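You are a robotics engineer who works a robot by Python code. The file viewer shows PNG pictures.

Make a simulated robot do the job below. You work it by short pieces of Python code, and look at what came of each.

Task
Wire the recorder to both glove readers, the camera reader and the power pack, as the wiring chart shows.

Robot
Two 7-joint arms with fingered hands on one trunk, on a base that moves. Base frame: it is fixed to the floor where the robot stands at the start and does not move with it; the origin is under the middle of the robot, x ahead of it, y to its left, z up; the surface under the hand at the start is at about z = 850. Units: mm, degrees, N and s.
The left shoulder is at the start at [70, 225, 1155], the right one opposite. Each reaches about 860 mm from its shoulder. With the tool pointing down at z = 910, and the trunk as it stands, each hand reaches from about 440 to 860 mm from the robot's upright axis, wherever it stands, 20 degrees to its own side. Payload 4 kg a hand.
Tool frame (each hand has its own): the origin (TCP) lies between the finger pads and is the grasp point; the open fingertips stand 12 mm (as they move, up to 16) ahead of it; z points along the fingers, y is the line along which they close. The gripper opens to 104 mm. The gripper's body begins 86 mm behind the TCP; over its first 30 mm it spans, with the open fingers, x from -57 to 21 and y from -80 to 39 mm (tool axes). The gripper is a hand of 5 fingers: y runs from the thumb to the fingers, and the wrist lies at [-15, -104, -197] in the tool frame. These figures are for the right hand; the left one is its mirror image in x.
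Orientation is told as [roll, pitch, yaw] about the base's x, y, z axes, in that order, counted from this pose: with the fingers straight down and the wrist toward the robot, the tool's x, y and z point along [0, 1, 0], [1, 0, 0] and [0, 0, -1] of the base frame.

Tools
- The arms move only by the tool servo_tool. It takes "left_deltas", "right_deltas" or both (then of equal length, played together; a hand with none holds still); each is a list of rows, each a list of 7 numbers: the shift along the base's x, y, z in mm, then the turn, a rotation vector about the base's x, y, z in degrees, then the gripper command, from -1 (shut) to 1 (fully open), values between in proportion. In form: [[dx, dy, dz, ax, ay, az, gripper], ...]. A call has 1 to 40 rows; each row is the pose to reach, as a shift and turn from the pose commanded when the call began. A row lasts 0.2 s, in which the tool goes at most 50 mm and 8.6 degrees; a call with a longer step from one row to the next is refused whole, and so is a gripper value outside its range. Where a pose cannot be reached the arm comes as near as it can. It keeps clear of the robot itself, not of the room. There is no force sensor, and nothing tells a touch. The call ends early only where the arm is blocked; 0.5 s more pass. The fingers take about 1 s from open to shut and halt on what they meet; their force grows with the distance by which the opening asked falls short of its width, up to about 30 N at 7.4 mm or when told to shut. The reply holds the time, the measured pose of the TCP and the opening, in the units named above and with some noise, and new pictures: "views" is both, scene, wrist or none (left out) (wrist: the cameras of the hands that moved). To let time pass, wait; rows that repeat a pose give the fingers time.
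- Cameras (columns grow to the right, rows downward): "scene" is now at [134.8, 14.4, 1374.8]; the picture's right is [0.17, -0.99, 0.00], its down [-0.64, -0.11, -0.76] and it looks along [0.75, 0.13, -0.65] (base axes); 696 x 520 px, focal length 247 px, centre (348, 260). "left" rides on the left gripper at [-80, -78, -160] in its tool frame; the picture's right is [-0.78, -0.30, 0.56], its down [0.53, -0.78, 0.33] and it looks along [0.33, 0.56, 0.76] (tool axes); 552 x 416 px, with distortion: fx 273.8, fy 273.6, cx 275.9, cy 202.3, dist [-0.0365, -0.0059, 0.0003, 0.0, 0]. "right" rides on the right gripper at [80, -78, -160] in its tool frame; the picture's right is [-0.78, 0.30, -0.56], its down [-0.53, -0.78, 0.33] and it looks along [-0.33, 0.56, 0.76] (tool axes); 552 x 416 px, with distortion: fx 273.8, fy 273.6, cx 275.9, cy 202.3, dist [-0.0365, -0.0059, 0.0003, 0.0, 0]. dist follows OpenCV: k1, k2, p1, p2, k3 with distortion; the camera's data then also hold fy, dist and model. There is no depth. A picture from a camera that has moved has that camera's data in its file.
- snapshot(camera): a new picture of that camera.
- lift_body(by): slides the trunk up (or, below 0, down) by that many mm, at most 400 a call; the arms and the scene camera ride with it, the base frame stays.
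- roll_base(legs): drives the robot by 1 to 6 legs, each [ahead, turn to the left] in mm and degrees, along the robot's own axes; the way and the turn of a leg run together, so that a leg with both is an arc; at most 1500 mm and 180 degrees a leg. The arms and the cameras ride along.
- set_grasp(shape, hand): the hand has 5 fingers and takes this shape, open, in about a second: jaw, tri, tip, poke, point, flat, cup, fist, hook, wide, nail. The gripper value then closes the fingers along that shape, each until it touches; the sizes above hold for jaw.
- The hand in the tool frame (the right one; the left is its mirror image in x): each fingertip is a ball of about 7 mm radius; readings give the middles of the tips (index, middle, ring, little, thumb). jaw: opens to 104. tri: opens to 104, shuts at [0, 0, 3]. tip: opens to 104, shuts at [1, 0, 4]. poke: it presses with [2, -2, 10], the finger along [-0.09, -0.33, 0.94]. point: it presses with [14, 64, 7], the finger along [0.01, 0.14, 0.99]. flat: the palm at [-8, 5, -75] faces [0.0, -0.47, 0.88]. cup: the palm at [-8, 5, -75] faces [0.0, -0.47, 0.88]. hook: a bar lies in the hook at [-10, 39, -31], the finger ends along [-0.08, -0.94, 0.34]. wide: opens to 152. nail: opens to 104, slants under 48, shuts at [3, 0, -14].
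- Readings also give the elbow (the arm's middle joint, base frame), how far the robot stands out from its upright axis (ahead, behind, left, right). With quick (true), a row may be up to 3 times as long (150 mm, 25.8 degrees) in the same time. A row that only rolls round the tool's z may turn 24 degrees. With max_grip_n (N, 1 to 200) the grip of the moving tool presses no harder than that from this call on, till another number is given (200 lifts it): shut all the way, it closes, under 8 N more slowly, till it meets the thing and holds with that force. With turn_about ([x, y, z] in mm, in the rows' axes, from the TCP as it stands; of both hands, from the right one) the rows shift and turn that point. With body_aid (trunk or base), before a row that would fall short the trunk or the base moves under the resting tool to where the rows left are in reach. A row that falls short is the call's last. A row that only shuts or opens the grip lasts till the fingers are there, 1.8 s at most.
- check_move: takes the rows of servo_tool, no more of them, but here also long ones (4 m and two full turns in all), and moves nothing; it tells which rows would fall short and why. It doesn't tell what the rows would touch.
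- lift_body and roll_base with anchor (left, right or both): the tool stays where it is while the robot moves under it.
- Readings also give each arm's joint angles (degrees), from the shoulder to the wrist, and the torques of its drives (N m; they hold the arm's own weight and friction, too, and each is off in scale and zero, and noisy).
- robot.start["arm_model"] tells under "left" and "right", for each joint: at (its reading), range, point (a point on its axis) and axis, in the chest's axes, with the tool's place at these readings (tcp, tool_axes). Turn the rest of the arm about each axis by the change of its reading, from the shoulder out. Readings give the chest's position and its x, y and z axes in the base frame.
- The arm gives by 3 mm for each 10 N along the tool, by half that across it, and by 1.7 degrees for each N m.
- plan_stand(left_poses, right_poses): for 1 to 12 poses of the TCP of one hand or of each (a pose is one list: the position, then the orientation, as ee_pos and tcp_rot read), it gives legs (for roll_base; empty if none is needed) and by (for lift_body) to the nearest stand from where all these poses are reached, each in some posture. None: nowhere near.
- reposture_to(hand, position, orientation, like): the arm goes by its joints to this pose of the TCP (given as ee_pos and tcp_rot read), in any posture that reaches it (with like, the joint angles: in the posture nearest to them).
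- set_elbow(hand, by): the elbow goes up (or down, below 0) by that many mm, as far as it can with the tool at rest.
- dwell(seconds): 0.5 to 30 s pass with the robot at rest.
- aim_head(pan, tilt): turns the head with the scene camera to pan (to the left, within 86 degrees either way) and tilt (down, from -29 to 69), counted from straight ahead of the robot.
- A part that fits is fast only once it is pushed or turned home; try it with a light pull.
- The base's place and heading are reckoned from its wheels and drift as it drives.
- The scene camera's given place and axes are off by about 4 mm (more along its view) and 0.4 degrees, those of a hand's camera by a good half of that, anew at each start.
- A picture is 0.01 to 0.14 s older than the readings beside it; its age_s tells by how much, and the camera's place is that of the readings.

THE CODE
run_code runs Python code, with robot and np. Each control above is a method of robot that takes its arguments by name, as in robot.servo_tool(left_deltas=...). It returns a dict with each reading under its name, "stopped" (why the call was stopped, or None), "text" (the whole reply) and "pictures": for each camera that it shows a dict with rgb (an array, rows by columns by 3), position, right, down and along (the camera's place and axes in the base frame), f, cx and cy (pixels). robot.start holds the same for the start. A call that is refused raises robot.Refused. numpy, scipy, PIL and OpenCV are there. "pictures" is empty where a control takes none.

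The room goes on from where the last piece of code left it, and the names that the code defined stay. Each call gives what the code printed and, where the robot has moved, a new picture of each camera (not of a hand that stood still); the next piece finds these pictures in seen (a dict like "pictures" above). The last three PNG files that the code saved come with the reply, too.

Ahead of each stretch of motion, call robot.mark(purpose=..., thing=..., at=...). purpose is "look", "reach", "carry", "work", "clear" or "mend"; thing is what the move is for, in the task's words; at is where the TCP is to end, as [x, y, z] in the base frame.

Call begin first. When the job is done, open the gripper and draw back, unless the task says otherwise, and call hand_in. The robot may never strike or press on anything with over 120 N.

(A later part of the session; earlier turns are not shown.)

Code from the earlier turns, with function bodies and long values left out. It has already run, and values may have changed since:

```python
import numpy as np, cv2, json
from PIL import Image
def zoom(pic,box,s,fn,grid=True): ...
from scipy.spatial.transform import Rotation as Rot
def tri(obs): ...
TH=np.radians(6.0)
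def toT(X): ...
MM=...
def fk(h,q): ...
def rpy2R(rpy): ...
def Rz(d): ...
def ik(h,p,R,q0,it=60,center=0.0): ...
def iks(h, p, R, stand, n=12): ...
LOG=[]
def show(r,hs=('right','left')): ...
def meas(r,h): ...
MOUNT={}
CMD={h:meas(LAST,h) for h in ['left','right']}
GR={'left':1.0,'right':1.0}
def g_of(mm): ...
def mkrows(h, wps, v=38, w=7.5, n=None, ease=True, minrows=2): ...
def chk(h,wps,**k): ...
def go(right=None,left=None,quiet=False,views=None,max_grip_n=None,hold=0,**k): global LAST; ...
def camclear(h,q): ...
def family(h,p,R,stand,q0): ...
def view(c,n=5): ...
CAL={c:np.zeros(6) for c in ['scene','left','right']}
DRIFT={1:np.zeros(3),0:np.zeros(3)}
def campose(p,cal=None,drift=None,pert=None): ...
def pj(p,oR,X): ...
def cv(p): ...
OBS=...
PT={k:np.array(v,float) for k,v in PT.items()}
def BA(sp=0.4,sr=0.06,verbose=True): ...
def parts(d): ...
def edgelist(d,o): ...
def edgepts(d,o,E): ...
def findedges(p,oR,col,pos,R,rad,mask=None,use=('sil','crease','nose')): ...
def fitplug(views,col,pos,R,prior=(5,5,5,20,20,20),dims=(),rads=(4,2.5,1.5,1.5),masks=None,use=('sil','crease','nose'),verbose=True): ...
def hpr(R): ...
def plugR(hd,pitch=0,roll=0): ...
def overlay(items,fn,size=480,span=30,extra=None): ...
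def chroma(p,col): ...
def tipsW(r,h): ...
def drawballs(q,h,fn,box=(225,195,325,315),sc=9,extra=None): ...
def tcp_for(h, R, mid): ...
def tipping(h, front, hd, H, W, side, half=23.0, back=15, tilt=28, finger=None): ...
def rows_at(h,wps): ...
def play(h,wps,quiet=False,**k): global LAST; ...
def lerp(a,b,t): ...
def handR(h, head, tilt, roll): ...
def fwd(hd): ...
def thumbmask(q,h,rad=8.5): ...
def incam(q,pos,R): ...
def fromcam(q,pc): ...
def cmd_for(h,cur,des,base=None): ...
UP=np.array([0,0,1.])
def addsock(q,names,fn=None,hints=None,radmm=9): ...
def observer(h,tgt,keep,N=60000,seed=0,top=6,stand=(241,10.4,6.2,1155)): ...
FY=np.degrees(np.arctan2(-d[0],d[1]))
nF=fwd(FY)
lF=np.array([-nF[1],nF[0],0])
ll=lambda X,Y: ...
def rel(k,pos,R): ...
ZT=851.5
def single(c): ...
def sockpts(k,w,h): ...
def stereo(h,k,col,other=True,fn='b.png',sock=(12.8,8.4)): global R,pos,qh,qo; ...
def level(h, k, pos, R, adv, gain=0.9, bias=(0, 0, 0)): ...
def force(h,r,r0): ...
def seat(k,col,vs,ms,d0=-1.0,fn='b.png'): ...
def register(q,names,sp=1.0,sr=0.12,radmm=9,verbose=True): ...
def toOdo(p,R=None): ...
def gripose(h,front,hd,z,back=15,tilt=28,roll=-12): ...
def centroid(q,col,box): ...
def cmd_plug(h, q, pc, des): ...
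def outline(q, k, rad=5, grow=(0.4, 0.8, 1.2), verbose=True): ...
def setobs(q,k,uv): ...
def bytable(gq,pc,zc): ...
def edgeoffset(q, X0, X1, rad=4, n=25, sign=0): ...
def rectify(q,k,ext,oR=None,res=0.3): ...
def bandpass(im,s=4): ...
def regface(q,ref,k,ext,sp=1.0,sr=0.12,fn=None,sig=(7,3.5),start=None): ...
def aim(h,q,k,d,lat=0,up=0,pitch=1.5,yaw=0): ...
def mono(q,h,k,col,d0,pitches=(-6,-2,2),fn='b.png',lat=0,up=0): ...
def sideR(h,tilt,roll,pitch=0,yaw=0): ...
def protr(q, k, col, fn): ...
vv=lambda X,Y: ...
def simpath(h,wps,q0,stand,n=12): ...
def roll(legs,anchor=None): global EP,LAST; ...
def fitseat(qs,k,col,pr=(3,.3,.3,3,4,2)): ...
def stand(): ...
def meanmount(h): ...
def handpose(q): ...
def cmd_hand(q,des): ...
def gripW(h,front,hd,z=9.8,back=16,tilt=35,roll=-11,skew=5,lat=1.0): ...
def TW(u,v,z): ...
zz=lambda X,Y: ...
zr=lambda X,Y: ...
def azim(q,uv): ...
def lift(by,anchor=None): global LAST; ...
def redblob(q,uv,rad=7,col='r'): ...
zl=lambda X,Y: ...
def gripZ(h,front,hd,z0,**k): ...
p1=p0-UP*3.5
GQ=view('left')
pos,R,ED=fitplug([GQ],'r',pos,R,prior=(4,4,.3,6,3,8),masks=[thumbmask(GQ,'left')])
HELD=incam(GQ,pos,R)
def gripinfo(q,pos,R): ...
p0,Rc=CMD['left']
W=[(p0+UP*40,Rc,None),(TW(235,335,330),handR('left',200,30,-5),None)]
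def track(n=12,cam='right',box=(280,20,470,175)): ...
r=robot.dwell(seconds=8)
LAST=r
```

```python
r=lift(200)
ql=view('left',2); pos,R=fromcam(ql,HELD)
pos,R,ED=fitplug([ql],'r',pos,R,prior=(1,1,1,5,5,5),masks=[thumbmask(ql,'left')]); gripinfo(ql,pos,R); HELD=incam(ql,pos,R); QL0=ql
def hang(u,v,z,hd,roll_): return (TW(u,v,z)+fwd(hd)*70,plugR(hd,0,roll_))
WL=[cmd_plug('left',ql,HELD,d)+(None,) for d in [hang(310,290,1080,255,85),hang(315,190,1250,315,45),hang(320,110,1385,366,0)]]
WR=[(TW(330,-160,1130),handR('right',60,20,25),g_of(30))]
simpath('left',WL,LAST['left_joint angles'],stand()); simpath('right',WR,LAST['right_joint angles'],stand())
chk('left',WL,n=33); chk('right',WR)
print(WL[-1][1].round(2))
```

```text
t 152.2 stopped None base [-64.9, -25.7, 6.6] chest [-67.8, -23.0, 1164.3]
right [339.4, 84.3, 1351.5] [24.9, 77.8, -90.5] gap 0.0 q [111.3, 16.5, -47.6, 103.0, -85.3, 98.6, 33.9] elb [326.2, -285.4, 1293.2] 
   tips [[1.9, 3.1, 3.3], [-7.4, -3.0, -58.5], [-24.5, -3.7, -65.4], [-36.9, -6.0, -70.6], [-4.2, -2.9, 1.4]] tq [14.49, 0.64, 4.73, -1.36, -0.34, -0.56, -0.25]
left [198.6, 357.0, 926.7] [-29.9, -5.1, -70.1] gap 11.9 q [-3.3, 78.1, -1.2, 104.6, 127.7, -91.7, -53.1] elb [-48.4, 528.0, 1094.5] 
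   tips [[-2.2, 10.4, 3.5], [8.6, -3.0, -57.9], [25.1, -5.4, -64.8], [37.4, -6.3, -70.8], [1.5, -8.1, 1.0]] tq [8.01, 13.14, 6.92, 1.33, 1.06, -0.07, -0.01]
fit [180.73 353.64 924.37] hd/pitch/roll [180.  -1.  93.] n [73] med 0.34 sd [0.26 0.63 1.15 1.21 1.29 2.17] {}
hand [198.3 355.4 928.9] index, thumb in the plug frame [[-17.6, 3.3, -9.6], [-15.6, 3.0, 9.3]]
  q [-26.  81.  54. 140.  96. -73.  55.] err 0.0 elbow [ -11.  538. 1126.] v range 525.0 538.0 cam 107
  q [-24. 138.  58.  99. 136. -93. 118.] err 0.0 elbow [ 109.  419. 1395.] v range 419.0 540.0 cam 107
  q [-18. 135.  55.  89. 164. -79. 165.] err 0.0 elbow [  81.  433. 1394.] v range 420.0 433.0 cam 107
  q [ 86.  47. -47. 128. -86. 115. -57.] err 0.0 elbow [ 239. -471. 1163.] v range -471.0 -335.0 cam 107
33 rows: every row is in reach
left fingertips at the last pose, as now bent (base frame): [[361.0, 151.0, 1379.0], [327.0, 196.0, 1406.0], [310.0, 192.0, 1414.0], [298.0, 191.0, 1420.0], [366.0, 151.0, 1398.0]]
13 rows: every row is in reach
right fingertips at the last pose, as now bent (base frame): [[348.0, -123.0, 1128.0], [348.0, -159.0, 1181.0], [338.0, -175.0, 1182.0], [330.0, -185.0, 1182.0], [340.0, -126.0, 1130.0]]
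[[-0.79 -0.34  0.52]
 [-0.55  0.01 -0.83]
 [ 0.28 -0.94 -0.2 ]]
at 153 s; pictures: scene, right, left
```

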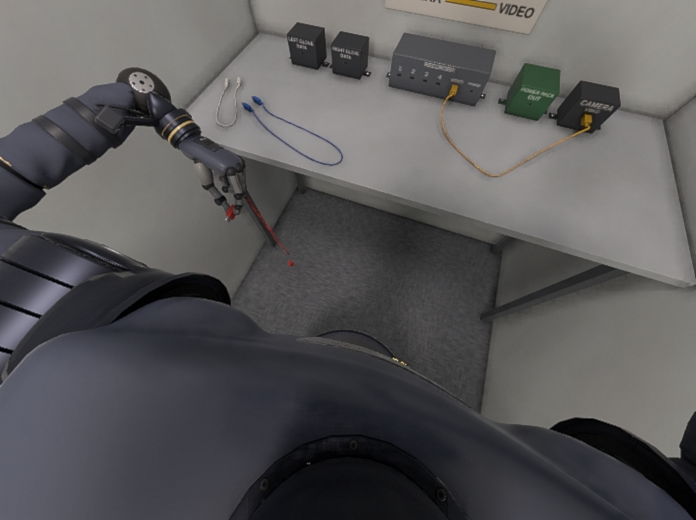

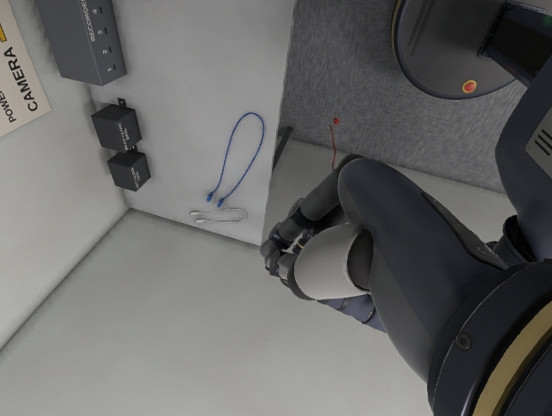

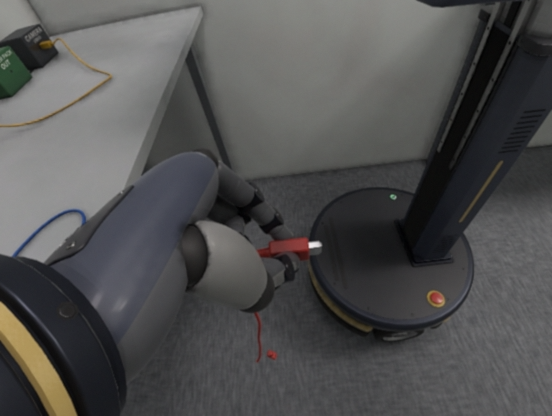

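```python
st=stand(); Bm=Rz(st[2]); o_=np.array([st[0],st[1],st[3]])
def fkW(h,q,st=None):
    st=st or stand(); Bm=Rz(st[2]); o=np.array([st[0],st[1],st[3]]); P,Q,pts,_=fk(h,q); return Bm@P+o,Bm@Q,pts@Bm.T+o
q0=np.array(LAST['left_joint angles'])
hp=handpose(ql); ptool=(hp[1].T@(pos-hp[0]),hp[1].T@R)
for tgt in [hang(330,230,1385,366,0),hang(330,300,1385,350,20),hang(335,150,1385,350,15)]:
    Pq=cmd_plug('left',ql,HELD,tgt); print('target',toT(Pq[0]).round())
    q1,e=ik('left',Bm.T@(Pq[0]-o_),Bm.T@Pq[1],np.array([100,55,-70,110,100,-70,130.]),it=200)
    for qq,e_ in family('left',Pq[0],Pq[1],st,q1)[::2]: print('    ',qq.round(),toT(e_).round())
    for t in np.linspace(0,1,7):
        P,Q,pts=fkW('left',q0+(q1-q0)*t); pl=P+Q@ptool[0]; ax=Q@ptool[1][:,0]; line=pl-ax*35-np.r_[ax[:2],0]*35
        print('  ',round(t,2),'line',toT(line).round(),'plug',hpr(Q@ptool[1]).round(),'elbow',toT(pts[3]).round())
```

```text
target [ 385.  234. 1388.]
     [ 133.   58.  -81.   78.  140. -103.  172.] [ 134.  480. 1296.]
     [ 152.   57. -112.   78.  152.  -97.  162.] [  93.  476. 1335.]
     [ 166.   51. -136.   78.  164.  -93.  153.] [  61.  458. 1373.]
   0.0 line [288. 328. 924.] plug [-180.   -1.   93.] elbow [  11.  533. 1095.]
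   0.17 line [319. 324. 978.] plug [-156.  -22.   88.] elbow [  43.  527. 1084.]
   0.33 line [ 341.  310. 1047.] plug [-128.  -40.   71.] elbow [  84.  520. 1091.]
   0.5 line [ 354.  290. 1128.] plug [-88. -46.  41.] elbow [ 124.  512. 1120.]
   0.67 line [ 358.  267. 1215.] plug [-51. -35.  14.] elbow [ 151.  503. 1169.]
   0.83 line [ 351.  245. 1302.] plug [-22. -17.   3.] elbow [ 157.  492. 1231.]
   1.0 line [ 332.  229. 1386.] plug [6. 0. 0.] elbow [ 134.  480. 1296.]
target [ 383.  288. 1388.]
     [ 160.   42. -135.   59.  153. -115.  127.] [  96.  419. 1401.]
   0.0 line [288. 328. 924.] plug [-180.   -1.   93.] elbow [  11.  533. 1095.]
   0.17 line [315. 310. 956.] plug [-165.  -24.   93.] elbow [  56.  522. 1072.]
   0.33 line [ 342.  284. 1008.] plug [-147.  -44.   78.] elbow [ 119.  506. 1083.]
   0.5 line [ 366.  267. 1079.] plug [-111.  -48.   42.] elbow [ 175.  487. 1135.]
   0.67 line [ 380.  263. 1165.] plug [-77. -31.  16.] elbow [ 199.  466. 1221.]
   0.83 line [ 373.  272. 1266.] plug [-48.  -9.  14.] elbow [ 174.  443. 1319.]
   1.0 line [ 331.  298. 1385.] plug [-10.   0.  20.] elbow [  96.  419. 1401.]
target [ 388.  138. 1388.]
     [ 126.   38.  -70.   70.  132. -115.  167.] [ 209.  403. 1331.]
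     [ 143.   40.  -99.   70.  147. -106.  156.] [ 158.  407. 1375.]
     [ 158.   34. -128.   70.  163. -100.  143.] [ 112.  384. 1421.]
   0.0 line [288. 328. 924.] plug [-180.   -1.   93.] elbow [  11.  533. 1095.]
   0.17 line [321. 321. 971.] plug [-158.  -22.   90.] elbow [  47.  522. 1067.]
   0.33 line [ 350.  298. 1036.] plug [-134.  -41.   75.] elbow [ 103.  506. 1063.]
   0.5 line [ 370.  267. 1117.] plug [-98. -47.  43.] elbow [ 164.  486. 1092.]
   0.67 line [ 376.  230. 1207.] plug [-65. -35.  17.] elbow [ 211.  462. 1153.]
   0.83 line [ 365.  189. 1298.] plug [-40. -15.  10.] elbow [ 230.  434. 1238.]
   1.0 line [ 337.  148. 1385.] plug [-10.   0.  15.] elbow [ 209.  403. 1331.]
at 153 s; pictures: none, as the robot has not moved
```

```python
names=['go','play','chk','roll','lift','show','stand','simpath','hang','plugR','hpr','handR','sideR','cmd_plug','cmd_hand','cmd_for','aim','level','rel','toOdo','TW','toT','g_of','fwd','view','lerp','force']
names=['mkrows','rows_at','meas','fk','fkW','ik','iks','family','camclear','observer','gripW','gripZ','gripose','stereo','mono','seat','fitseat','protr','gripinfo','handpose','fitplug','register','regface','BA','addsock','outline','setobs','campose','pj','proj','ray','onplane','tri','overlay','zoom','incam','fromcam','bytable','thumbmask','drawballs','snap','single','cv','facepts','blob']
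names=['mkrows','rows_at','meas','fk','fkW','ik','iks','family','camclear','observer','gripW','gripZ','gripose','stereo','mono','seat','fitseat','protr','gripinfo','handpose']
names=['fitplug','register','regface','BA','redblob','track','tipsW','edgelist','edgepts']
for c in ('scene','left','right'):
    q=view(c,1); Image.fromarray(cv2.resize(q['rgb'],None,fx=1.5,fy=1.5,interpolation=cv2.INTER_CUBIC)).save(c+'.png')
show(LAST)
print(LAST['stands out'],stand())
for h in MM: print(h,MM[h]['rng'].tolist())
```

```text
t 152.2 stopped None base [-64.9, -25.7, 6.6] chest [-67.8, -23.0, 1164.3]
right [339.4, 84.3, 1351.5] [24.9, 77.8, -90.5] gap 0.0 q [111.3, 16.5, -47.6, 103.0, -85.3, 98.6, 33.9] elb [326.2, -285.4, 1293.2] 
   tips [[1.9, 3.1, 3.3], [-7.4, -3.0, -58.5], [-24.5, -3.7, -65.4], [-36.9, -6.0, -70.6], [-4.2, -2.9, 1.4]] tq [14.49, 0.64, 4.73, -1.36, -0.34, -0.56, -0.25]
left [198.6, 357.0, 926.7] [-29.9, -5.1, -70.1] gap 11.9 q [-3.3, 78.1, -1.2, 104.6, 127.7, -91.7, -53.1] elb [-48.4, 528.0, 1094.5] 
   tips [[-2.2, 10.4, 3.5], [8.6, -3.0, -57.9], [25.1, -5.4, -64.8], [37.4, -6.3, -70.8], [1.5, -8.1, 1.0]] tq [8.01, 13.14, 6.92, 1.33, 1.06, -0.07, -0.01]
[441.0, 270.0, 615.0, 376.0] (-67.8, -23.0, np.float64(6.574939183908131), 1164.3)
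left [[-66.0, 170.0], [-23.0, 147.0], [-147.0, 147.0], [2.0, 144.0], [-164.0, 164.0], [-115.0, 115.0], [-172.0, 172.0]]
right [[-66.0, 170.0], [-23.0, 147.0], [-147.0, 147.0], [2.0, 144.0], [-164.0, 164.0], [-115.0, 115.0], [-172.0, 172.0]]
at 157 s; pictures: scene.png, left.png, right.png
```

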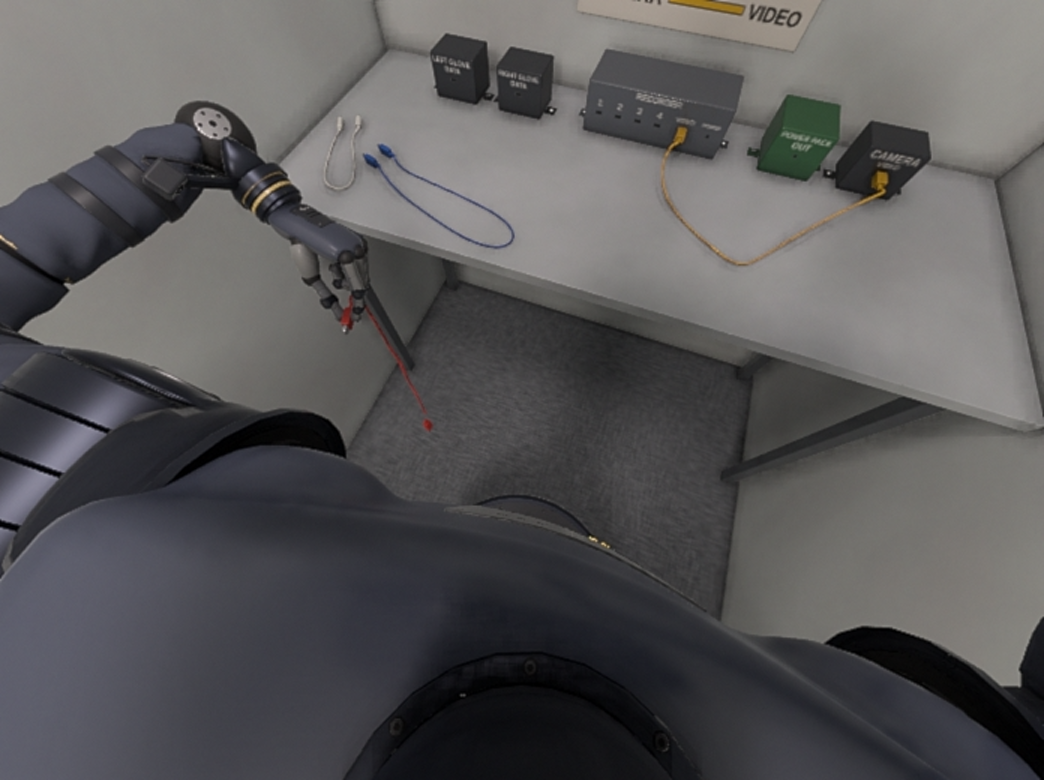

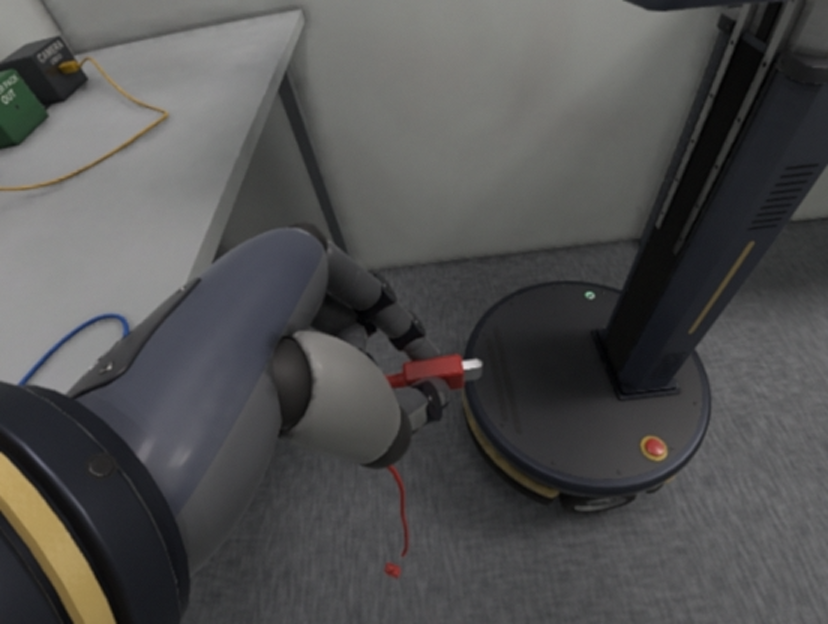

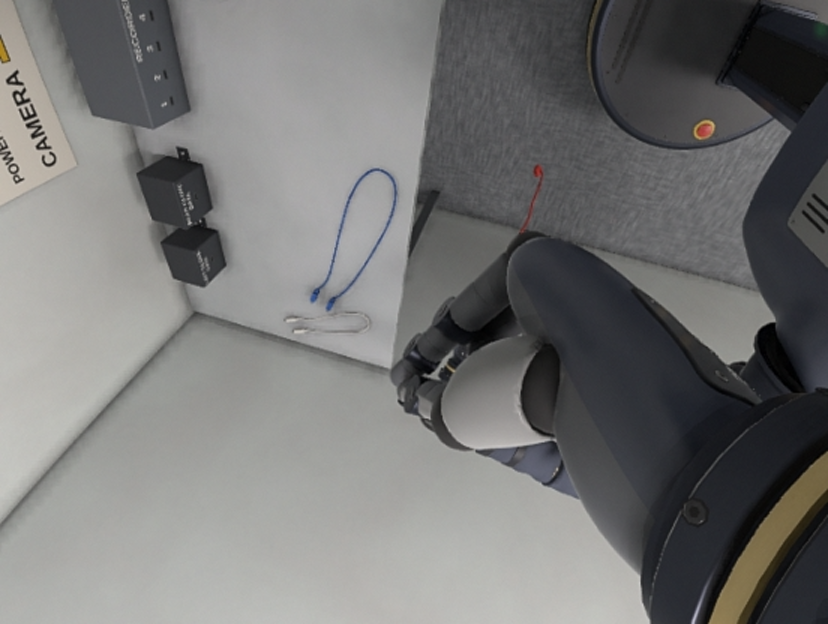

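```python
print(ptool, QL0 is ql)
def tcp_of(pos,R,pt=None):
    pt=pt or ptool; Rt=R@pt[1].T; return pos-Rt@pt[0],Rt
def hang2(u,v,z,hd,pitch,roll_):
    R=plugR(hd,pitch,roll_); return TW(u,v,z)+fwd(hd)*70*np.cos(np.radians(pitch)),R
p,R=CMD['left']; print('now plug',toT(p+R@ptool[0]).round(),hpr(R@ptool[1]).round())
WPS=[(319,324,978,-156,-22,88),(341,310,1047,-128,-40,71),(350,290,1128,-88,-46,45),(350,267,1215,-55,-35,25),(345,245,1302,-30,-17,18),(332,229,1386,-15,0,18)]
WL=[tcp_of(*hang2(*w))+(None,) for w in WPS]
q=simpath('left',WL,LAST['left_joint angles'],stand())
chk('left',WL,v=20,w=6)
st2=(241,10.4,6.2,1164)
ins=tcp_of(PT['RG']-nF*60,plugR(FY,0,0))
print(toT(ins[0]).round())
for s in iks('left',*ins,st2,n=25): print(round(s[0]),s[1].round(),toT(s[2]).round(),camclear('left',s[1]))
```

```text
(array([-12.754,  -4.666,  12.099]), array([[-0.84 , -0.468,  0.275],
       [-0.334,  0.045, -0.941],
       [ 0.429, -0.882, -0.194]])) True
now plug [217. 334. 922.] [-180.   -1.   93.]
  q [ 17.  74. -14. 100. 129. -93. -17.] err 0.1 elbow [  41.  526. 1079.] v range 526.0 532.0 cam 102
  q [ 36.  69. -22.  96. 129. -96.  21.] err 0.0 elbow [  84.  515. 1072.] v range 515.0 525.0 cam 107
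  q [ 49.  69. -26.  97. 129. -94.  59.] err 0.1 elbow [ 103.  515. 1093.] v range 515.0 516.0 cam 107
  q [  72.   63.  -33.   96.  124. -101.  101.] err 0.2 elbow [ 149.  501. 1131.] v range 501.0 515.0 cam 107
  q [  98.   53.  -42.   86.  120. -115.  138.] err 0.1 elbow [ 201.  467. 1207.] v range 467.0 500.0 cam 107
  q [ 147.   43. -107.   64.  146. -115.  142.] err 0.1 elbow [ 140.  422. 1374.] v range 422.0 466.0 cam 107
31 rows: every row is in reach
left fingertips at the last pose, as now bent (base frame): [[358.0, 255.0, 1381.0], [340.0, 300.0, 1422.0], [323.0, 300.0, 1428.0], [310.0, 301.0, 1434.0], [364.0, 249.0, 1399.0]]
[783. 324. 893.]
50 [ 66.  71. -81.  81. -50.  65. -62.] [ 423.  517. 1116.] (np.float64(107.30695485781521), np.float64(39.012673727740776))
40 [ 38.  66. -41.  81. 114. -75. 125.] [ 412.  506. 1057.] (np.float64(107.30867255811904), np.float64(39.02621588474199))
40 [ 37.  65. -40.  81. -66.  75. -55.] [ 412.  505. 1055.] (np.float64(107.30820457653199), np.float64(39.01262935529599))
18 [ 98.   2. 126.  81. -89. -97.  45.] [ 637.  238. 1200.] (np.float64(107.31846369673259), np.float64(39.02065102281814))
7 [ -59.  139.   -3.   81. -153.  -56.   69.] [ 531.  430. 1273.] (np.float64(107.3169353532418), np.float64(39.02329666138569))
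5 [-61. 127.  12.  81.   5.  52. -96.] [ 496.  471. 1247.] (np.float64(107.30152108159297), np.float64(39.01429763053082))
at 159 s; pictures: scene
```

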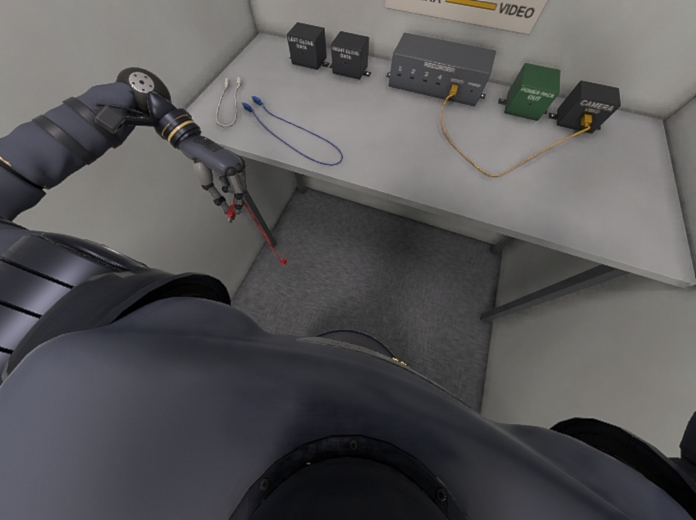

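```python
robot.mark(purpose='carry',thing='red lead',at=[float(x) for x in WL[-1][0]])
r=go(left=WL,right=WR,v=20,w=6)
r=robot.aim_head(pan=12,tilt=45); LAST=r; show(r); print(r['stands out'])
```

```text
right t 165.7 pos [ 344.6 -124.7 1130.5] err [-0.3 -0.1  0.5] [ 0.06 -0.26  0.02] gap 26.4 q [100  54 -64 128 -82 103 -58] elb [ 258 -472 1211]
left t 165.7 pos [ 359.8  255.8 1390.7] err [1.7 2.9 1.8] [ 0.08 -0.1   0.22] gap 11.6 q [ 146   43 -107   63  146 -115  141] elb [  97  432 1379]
t 167.0 stopped None base [-64.9, -25.7, 6.6] chest [-67.6, -24.6, 1165.7]
right [344.4, -124.5, 1130.9] [20.3, 24.8, -29.9] gap 26.4 q [100.2, 53.6, -63.7, 128.0, -82.4, 103.2, -57.8] elb [258.3, -468.7, 1212.9] 
   tips [[-0.1, 21.6, 4.6], [-8.7, -3.4, -46.7], [-25.0, -7.1, -54.4], [-36.8, -8.2, -62.1], [0.0, -22.1, 3.1]] tq [12.39, -0.77, 5.12, -0.91, -0.32, -0.27, -0.2]
left [360.3, 254.2, 1390.9] [14.0, 61.9, 119.7] gap 11.5 q [146.4, 42.8, -106.5, 63.4, 145.5, -115.1, 141.1] elb [95.3, 432.6, 1376.9] 
   tips [[-0.8, 10.0, 2.9], [8.6, -3.0, -57.9], [25.1, -5.4, -64.8], [37.3, -5.0, -69.9], [1.8, -8.8, 0.9]] tq [12.16, -6.87, 4.58, -2.81, 0.37, 0.36, -0.05]
[493.0, 270.0, 507.0, 553.0]
at 167 s; pictures: scene, right, left
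```

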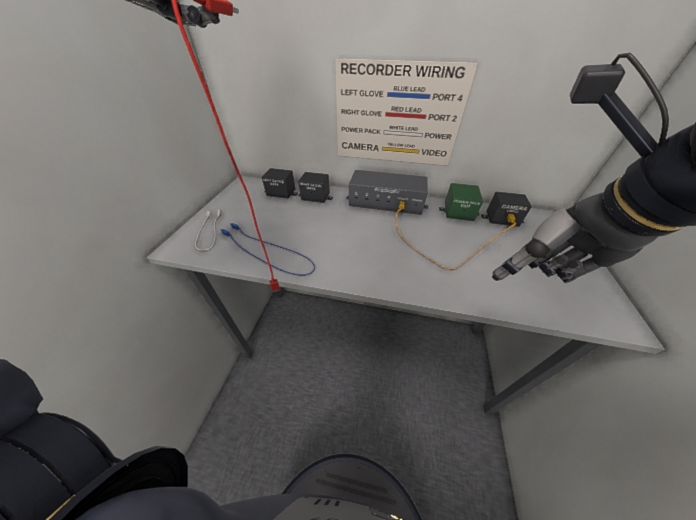

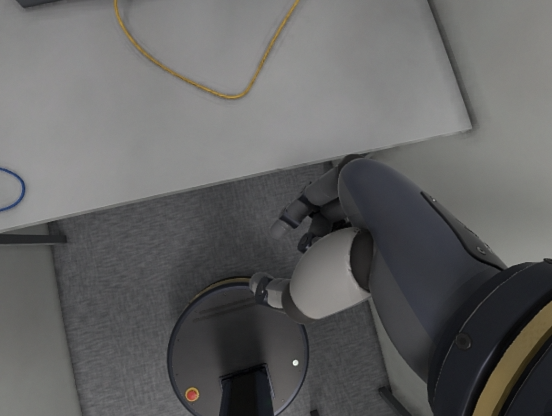

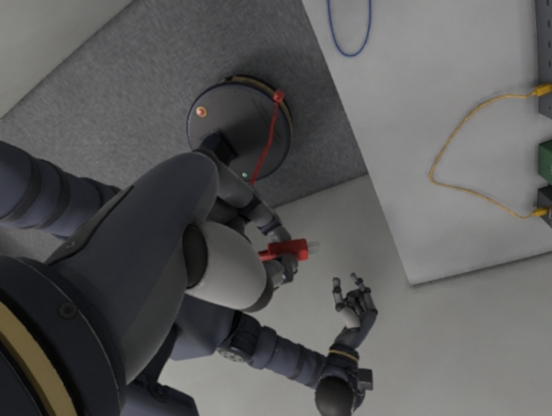

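```python
def findred(q,box,col='r'):
    c=chroma(q,col); from scipy.ndimage import uniform_filter
    s=uniform_filter(c,5); x0,y0,x1,y1=box; w=s[y0:y1,x0:x1]; j,i=np.unravel_index(w.argmax(),w.shape); return redblob(q,(x0+i,y0+j),7,col)
for i in range(4):
    a=single('scene'); b=single('left')
    ua=findred(a,(220,255,330,320)); ub=findred(b,(230,60,330,125))
    X,e=tri([(cv(a),ua),(cv(b),ub)]); print(ua.round(),ub.round(),toT(X).round(),e)
```

```text
[272. 287.] [274.  99.] [337. 222. 979.] [array([-0.8,  0.3]), array([0.8, 0.4])]
[272. 287.] [274.  99.] [337. 222. 980.] [array([-0.8,  0.3]), array([0.8, 0.4])]
[272. 287.] [274.  99.] [337. 222. 979.] [array([-0.8,  0.3]), array([0.8, 0.4])]
[272. 287.] [274.  99.] [337. 222. 980.] [array([-0.8,  0.3]), array([0.8, 0.4])]
at 168 s; pictures: none, as the robot has not moved
```

```python
def topmap(q,fn=None,ur=(430,920),vr=(-450,740),sc=1.0,z=ZT+2,marks=()):
    us=np.arange(ur[1],ur[0],-1/sc); vs=np.arange(vr[1],vr[0],-1/sc); U,Vv=np.meshgrid(us,vs,indexing='ij')
    X=np.c_[U.ravel()*np.cos(TH)-Vv.ravel()*np.sin(TH),U.ravel()*np.sin(TH)+Vv.ravel()*np.cos(TH),np.full(U.size,z)]
    oR=campose(q); uv=pj(q,oR,X).reshape(U.shape+(2,)).astype(np.float32); c=(X-oR[0])@oR[1]; bad=((c[:,2]<20)|(np.hypot(c[:,0],c[:,1])>1.9*c[:,2])).reshape(U.shape); uv[bad]=-10
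    im=cv2.remap(q['rgb'],uv[...,0],uv[...,1],cv2.INTER_CUBIC); st=100 if sc<2 else 20
    for u in range((ur[0]//st+1)*st,ur[1],st):
        y=int((ur[1]-u)*sc); cv2.line(im,(0,y),(8,y),(255,0,0),1); cv2.putText(im,str(u),(10,y+4),0,.4,(255,0,0),1)
        for v in range((vr[0]//st+1)*st,vr[1],st): cv2.circle(im,(int((vr[1]-v)*sc),y),1,(255,0,0),-1)
    for v in range((vr[0]//st+1)*st,vr[1],st):
        x=int((vr[1]-v)*sc); cv2.line(im,(x,0),(x,8),(255,0,0),1); cv2.putText(im,str(v),(x-12,20),0,.4,(255,0,0),1)
    for m in marks: cv2.circle(im,(int((vr[1]-m[1])*sc),int((ur[1]-m[0])*sc)),3,(0,255,0),1)
    if fn: Image.fromarray(im).save(fn)
    return im
q=view('scene',4); topmap(q,'a.png',marks=[toT(PT[k]) for k in ['LG','RG','p2','p4','vid','pow','PP','CAM']])
zoom(q,(240,250,310,310),10,'b.png')
q2=view('left',2); zoom(q2,(245,70,305,130),10,'c.png')
```

```text
at 168 s; pictures: a.png, b.png, c.png
```

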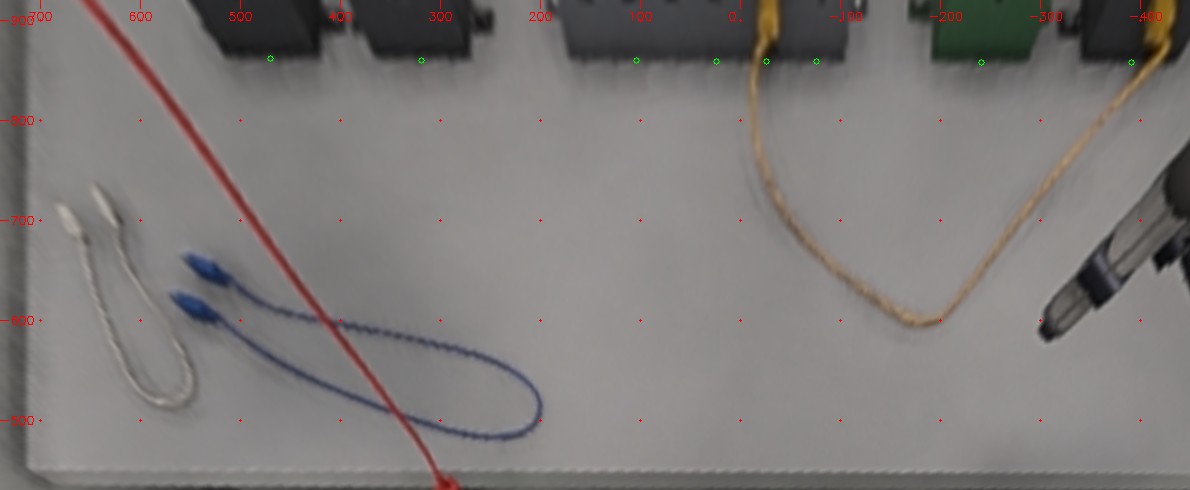

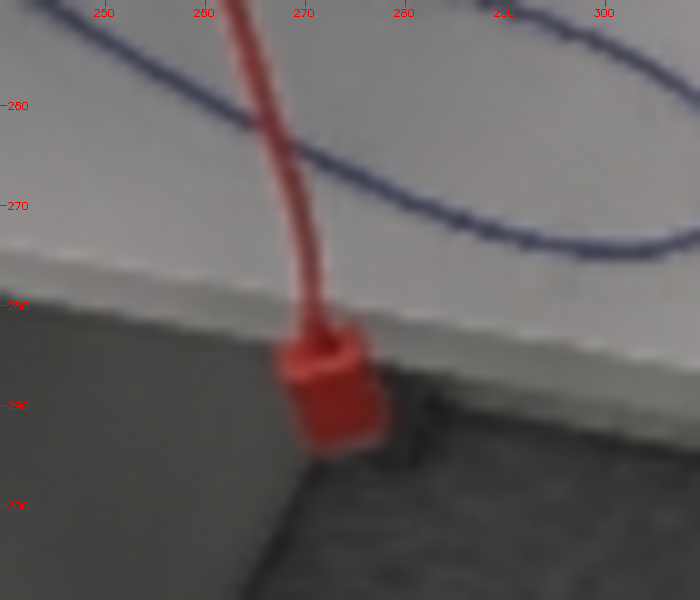

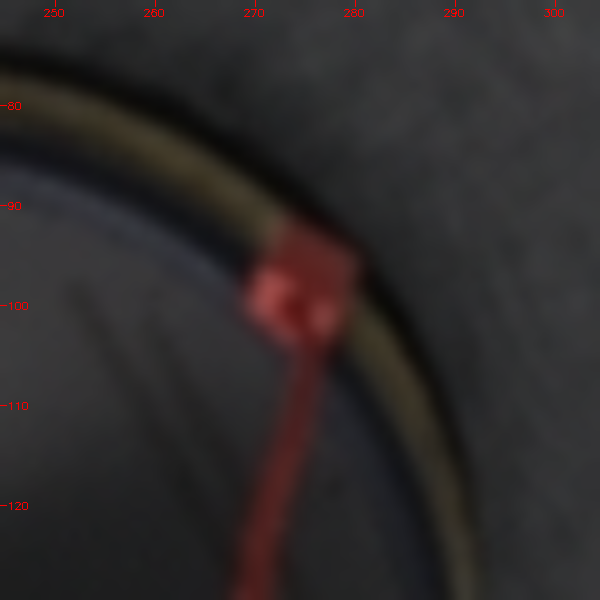

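```python
robot.mark(purpose='carry',thing='red lead',at=[666.,290.,1390.])
r=roll([[308,0]])
q=view('scene',1); Image.fromarray(q['rgb']).save('a.png')
```

```text
t 170.6 stopped None base [237.5, 11.2, 6.7] chest [233.3, 14.2, 1167.3]
right [647.4, -86.2, 1131.0] [20.3, 24.7, -29.8] gap 26.6 q [100.2, 53.6, -63.7, 128.0, -82.3, 103.2, -57.8] elb [563.1, -429.5, 1211.4] 
   tips [[-0.1, 21.6, 4.6], [-8.7, -3.4, -46.7], [-25.0, -7.1, -54.4], [-36.8, -8.2, -62.1], [0.0, -22.1, 3.1]] tq [12.47, -0.42, 5.14, -0.7, -0.46, -0.33, -0.16]
left [659.6, 291.9, 1390.9] [13.7, 62.0, 119.5] gap 12.0 q [146.4, 42.8, -106.5, 63.4, 145.5, -115.1, 141.1] elb [398.9, 470.2, 1374.7] 
   tips [[-0.8, 10.0, 2.9], [8.6, -3.0, -57.9], [25.1, -5.4, -64.8], [37.3, -5.0, -69.9], [0.7, -9.2, 1.0]] tq [11.88, -6.63, 4.4, -2.55, 0.27, 0.49, 0.01]
[489.0, 270.0, 507.0, 553.0]
at 171 s; pictures: scene, right, left, a.png
```

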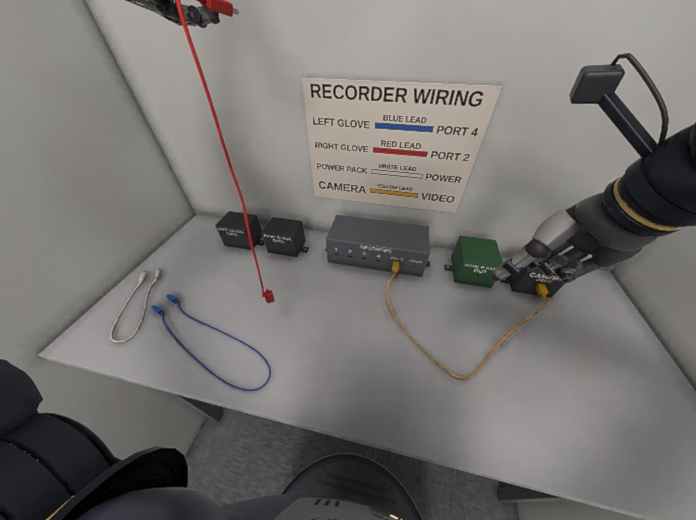

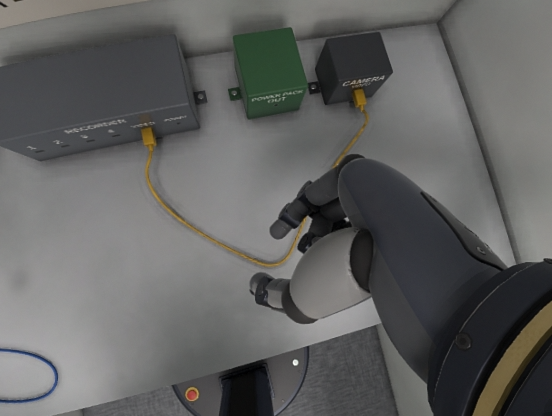

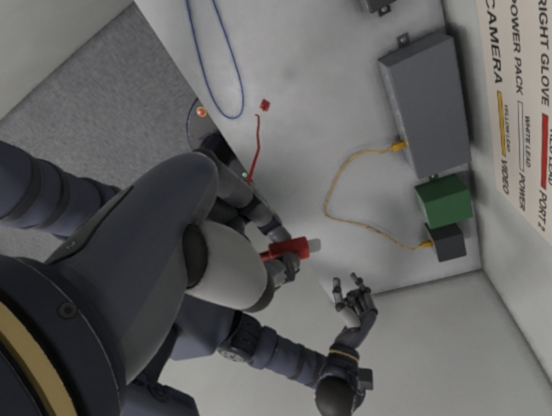

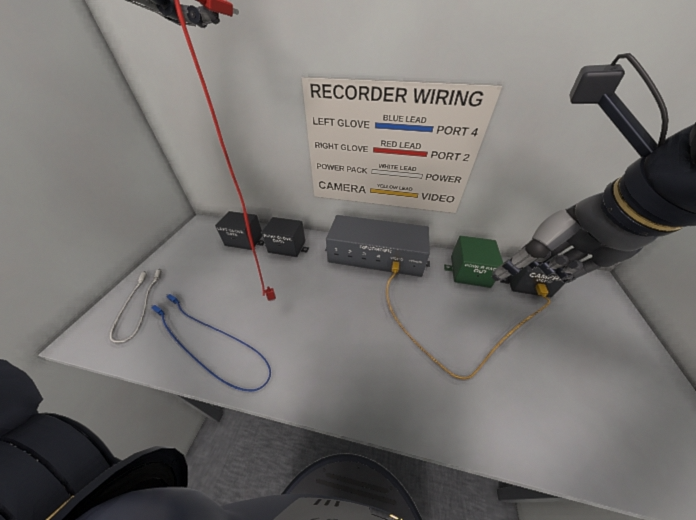

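```python
qs=view('scene',6); qr=view('right',6); qL=view('left',3)
def showpred(q,names,fn,pad=14,sc=8):
    oR=campose(q); U=pj(q,oR,np.array([PT[k] for k in names])); x0,y0=np.maximum(U.min(0)-pad,0).astype(int); x1,y1=(U.max(0)+pad).astype(int)
    im=q['rgbf'][y0:y1,x0:x1]; im=np.clip(im*min(3,130/np.median(im)),0,255).astype(np.uint8); im=cv2.resize(im,None,fx=sc,fy=sc,interpolation=cv2.INTER_CUBIC)
    for u in U: cv2.circle(im,(int((u[0]-x0+.5)*sc),int((u[1]-y0+.5)*sc)),2,(0,255,0),-1)
    Image.fromarray(im).save(fn); print(U.round(1).tolist(),(x0,y0))
showpred(qs,['LG','RG','p1','p2','p3','p4','pow','PP'],'a.png',sc=5)
showpred(qr,['p1','p2','p3','p4','pow','PP'],'b.png',sc=5)
print([(p.get('id'),p['cam'],p['ep'],k) for p,k,_ in OBS if k in('RG','LG')])
```

```text
[[234.8, 237.5], [280.5, 244.7], [337.8, 253.4], [351.4, 255.5], [365.3, 257.7], [379.5, 259.9], [415.9, 265.5], [479.9, 275.2]] (np.int64(220), np.int64(223))
[[41.8, 149.1], [67.5, 143.8], [93.0, 138.6], [118.7, 133.4], [181.2, 121.4], [278.8, 103.3]] (np.int64(27), np.int64(89))
[(None, 'scene', 0, 'RG'), (None, 'scene', 0, 'LG'), (None, 'left', 0, 'RG')]
at 174 s; pictures: a.png, b.png
```

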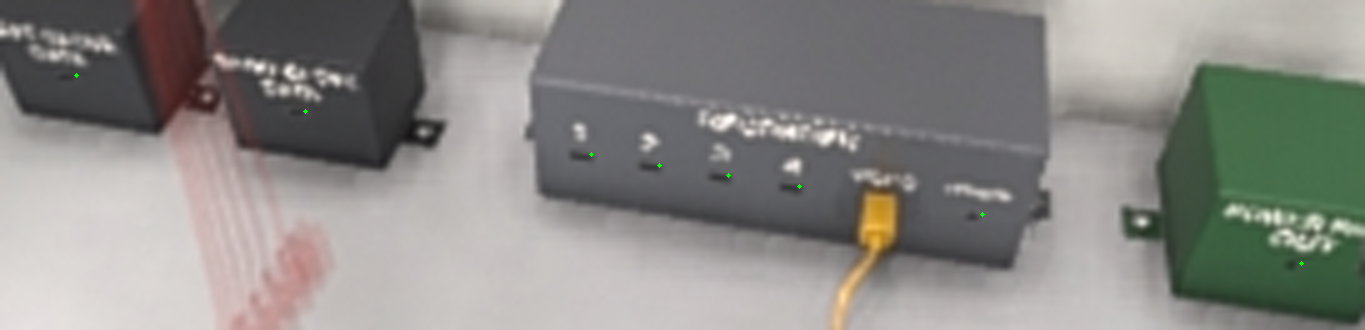

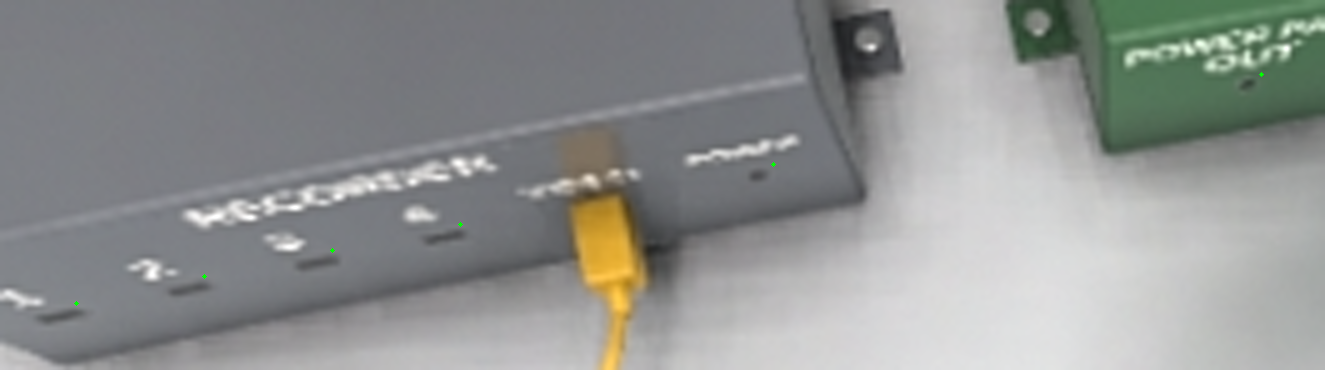

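```python
oR=campose(qs); hs={k:pj(qs,oR,PT[k])[0]+[-1.7,0.2] for k in ['LG','RG','p1','p2','p3','p4','pow','PP']}
addsock(qs,['p1','p2','p3','p4','pow'],hints=hs,radmm=7)
oR=campose(qr); hr={k:pj(qr,oR,PT[k])[0]+[-3.2,2.4] for k in ['p1','p2','p3','p4','pow','PP']}
addsock(qr,['p1','p2','p3','p4','pow','PP'],hints=hr,radmm=7)
import time; t0=time.time(); BA(verbose=False); print(time.time()-t0,DRIFT,CAL); print({k:toT(PT[k]).round(1).tolist() for k in ['LG','RG','p1','p2','p3','p4','vid','pow','PP','CAM']}); print(qs['pert'].round(2),qr['pert'].round(2))
showpred(qs,['LG','RG','p1','p2','p3','p4','pow','PP'],'a.png',sc=5)
```

```text
p1 pred [337.8 253.4] seen [335.6 253.8]
p2 pred [351.4 255.5] seen [349.4 255.9]
p3 pred [365.3 257.7] seen [363.6 258.1]
p4 pred [379.5 259.9] seen [377.7 260.2]
pow pred [415.9 265.5] seen [414.  265.9]
p1 pred [ 41.8 149.1] seen [ 38.7 151.8]
p2 pred [ 67.5 143.8] seen [ 64.4 146.4]
p3 pred [ 93.  138.6] seen [ 90.  141.1]
p4 pred [118.7 133.4] seen [115.5 136. ]
pow pred [181.2 121.4] seen [178.  123.6]
PP pred [278.8 103.3] seen [276.1 105.4]
15.453696966171265 {1: array([0., 0., 0.]), 0: array([-4.522, -2.636,  0.138]), 2: array([-0.19 ,  0.172,  0.017]), 3: array([-1.838, -1.892, -0.277]), 4: array([-1.837, -1.766, -0.1  ]), 5: array([ 1.174, -6.488, -0.137])} {'scene': array([ 0.162, -0.869,  0.416,  0.063,  0.109,  0.194]), 'left': array([-1.695,  1.643, -0.238, -0.136, -0.329, -0.09 ]), 'right': array([-0.302, -0.284, -3.596,  0.092, -0.206,  0.147])}
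{'LG': [861.5, 469.9, 891.5], 'RG': [859.9, 319.3, 891.5], 'p1': [859.4, 143.6, 891.5], 'p2': [859.2, 103.5, 891.5], 'p3': [858.9, 63.7, 891.5], 'p4': [858.7, 23.5, 891.5], 'vid': [858.5, -26.3, 891.5], 'pow': [858.2, -76.4, 891.5], 'PP': [857.6, -241.6, 891.5], 'CAM': [857.2, -391.8, 891.5]}
[ 0.02  0.02 -0.   -0.   -0.    0.  ] [-0.02 -0.03  0.12  0.01 -0.   -0.  ]
[[232.8, 237.9], [278.5, 245.1], [335.8, 253.8], [349.5, 255.9], [363.4, 258.1], [377.6, 260.3], [414.1, 265.9], [478.1, 275.7]] (np.int64(218), np.int64(223))
at 174 s; pictures: a.png
```

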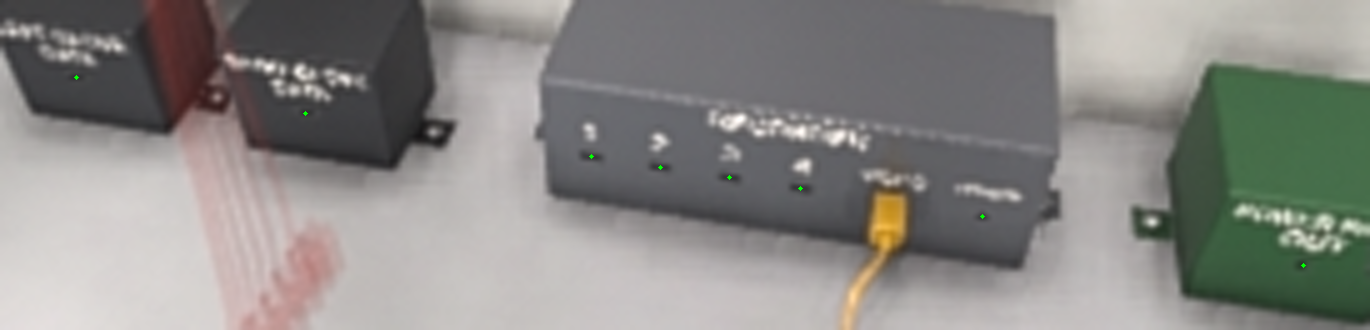

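```python
def go2(paths,run=True,quiet=False,**kw):
    # paths: {hand:(waypoints, start row, options for mkrows)}
    global LAST
    out={h:mkrows(h,w,**o) for h,(w,d,o) in paths.items()}; N=max(len(out[h][0])+paths[h][1] for h in out); args={}
    for h,o in out.items():
        d=paths[h][1]; args[h+'_deltas']=np.vstack([np.tile(np.r_[np.zeros(6),GR[h]],(d,1)),o[0],np.tile(o[0][-1],(N-d-len(o[0]),1))]).tolist()
    if not run:
        r=robot.check_move(**args); print(N,'rows',{h:len(o[0]) for h,o in out.items()},r['text']); return args
    r=robot.servo_tool(**args,**kw); LAST=r
    for h,o in out.items(): CMD[h]=o[1];GR[h]=o[2]
    LOG.append((dict(CMD),{k:v for k,v in r.items() if k!='pictures'}))
    if r['stopped']: print('STOPPED',r['stopped'],r['text'][:600])
    for h in out:
        p,R=meas(r,h); e=p-CMD[h][0]; er=np.degrees(Rot.from_matrix(R@CMD[h][1].T).as_rotvec())
        print(h,'t',r['time'],'pos',p,'err',e.round(1),er.round(2),'gap',r[h+'_finger_gap'],'q',np.round(r[h+'_joint angles']).astype(int),'elb',toT(r[h+'_elbow']).round())
    return r
WPS=[(672,135,1350,-30,0,18),(690,65,1288,-40,0,18),(682,112,1215,-35,0,18),(670,180,1125,-22,0,15),(668,255,1030,-8,0,10),(690,308,950,3,0,5)]
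WL=[toOdo(*tcp_of(*hang2(*w)))+(None,) for w in WPS]+[toOdo(*tcp_of(PT['RG']-nF*62+UP*10,plugR(FY,0,0)))+(None,)]
simpath('left',WL,LAST['left_joint angles'],stand())
po=PT['RG']-106*nF-160*lF+37*UP; Ro=rpy2R([20,0,-8])
c=po+Ro@MOUNT['right'][0]; C=Ro@MOUNT['right'][1]
for X in (PT['RG'],PT['RG']-nF*80,PT['p1'],PT['p2'],PT['LG']):
    d=(X-c)@C; print((d[:2]/d[2]*274+[276,202]).round(),d[2].round())
WR=[toOdo(po-lF*130+UP*90-nF*30,rpy2R([20,8,-14]))+(None,),toOdo(po,Ro)+(None,)]
simpath('right',WR,LAST['right_joint angles'],stand())
P={'left':(WL,0,dict(v=24,w=6)),'right':(WR,19,dict(v=30))}
go2(P,run=False);
```

```text
q [ 137.   32. -104.   63.  148. -109.  133.] err 0.2 elbow [ 499.  374. 1379.] v range 374.0 426.0 cam 107
  q [ 130.   25. -103.   66.  148. -101.  127.] err 0.1 elbow [ 538.  338. 1363.] v range 338.0 372.0 cam 107
  q [ 128.   38. -106.   83.  143.  -91.  129.] err 0.1 elbow [ 517.  405. 1331.] v range 345.0 405.0 cam 107
  q [ 125.   56. -113.   99.  136.  -81.  134.] err 0.2 elbow [ 466.  480. 1277.] v range 413.0 480.0 cam 107
  q [ 119.   72. -120.  102.  129.  -71.  132.] err 0.2 elbow [ 407.  525. 1217.] v range 485.0 525.0 cam 107
  q [ 109.   76. -123.   94.  133.  -62.  122.] err 0.2 elbow [ 394.  532. 1188.] v range 526.0 532.0 cam 107
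  q [  97.   68. -122.   80.  147.  -58.  109.] err 0.1 elbow [ 435.  517. 1173.] v range 517.0 531.0 cam 107
[102. 129.] 250.0
[ 59. 204.] 207.0
[286. 170.] 282.0
[322. 178.] 290.0
[-99.  84.] 222.0
  q [  92.   20.  -84.  113. -120.   92.  -60.] err 0.0 elbow [ 624. -323. 1182.] v range -475.0 -323.0 cam 107
  q [  85.   -2.  -96.   91. -136.   82.  -60.] err 0.3 elbow [ 633. -197. 1139.] v range -312.0 -197.0 cam 107
34 rows {'left': 32, 'right': 15} every row is in reach
left fingertips at the last pose, as now bent (base frame): [[743.0, 409.0, 893.0], [709.0, 455.0, 920.0], [693.0, 452.0, 927.0], [680.0, 450.0, 933.0], [747.0, 410.0, 912.0]]
right fingertips at the last pose, as now bent (base frame): [[753.0, 242.0, 925.0], [726.0, 220.0, 970.0], [720.0, 203.0, 972.0], [717.0, 189.0, 974.0], [711.0, 248.0, 926.0]]
at 176 s; pictures: scene
```

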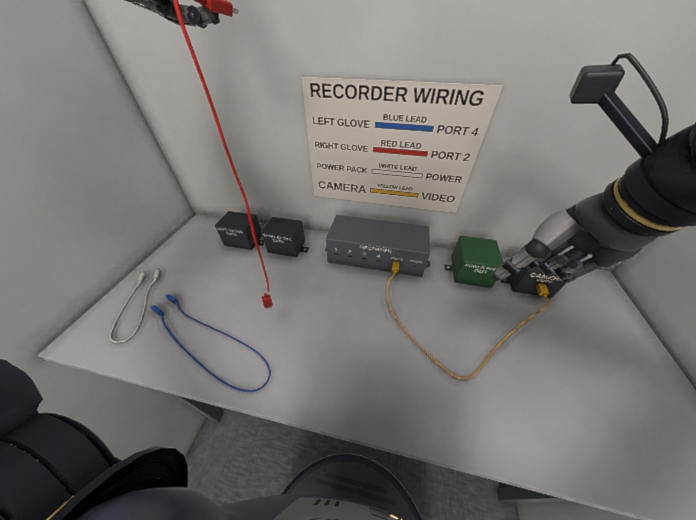

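```python
robot.mark(purpose='carry',thing='red lead to the right glove reader',at=[float(x) for x in WL[-1][0]])
r=go2(P)
```

```text
left t 183.6 pos [743.3 411.2 903.5] err [3.1 0.5 0.5] [-0.03  0.1   0.02] gap 12.0 q [  95   69 -118   80  145  -59  111] elb [ 435.  520. 1167.]
right t 183.6 pos [732.3 244.3 926.9] err [ 1.7  0.4 -1.6] [-0.07  0.21  0.06] gap 26.6 q [  86   -2  -95   91 -136   82  -60] elb [ 635. -198. 1137.]
at 184 s; pictures: scene, right, left
```

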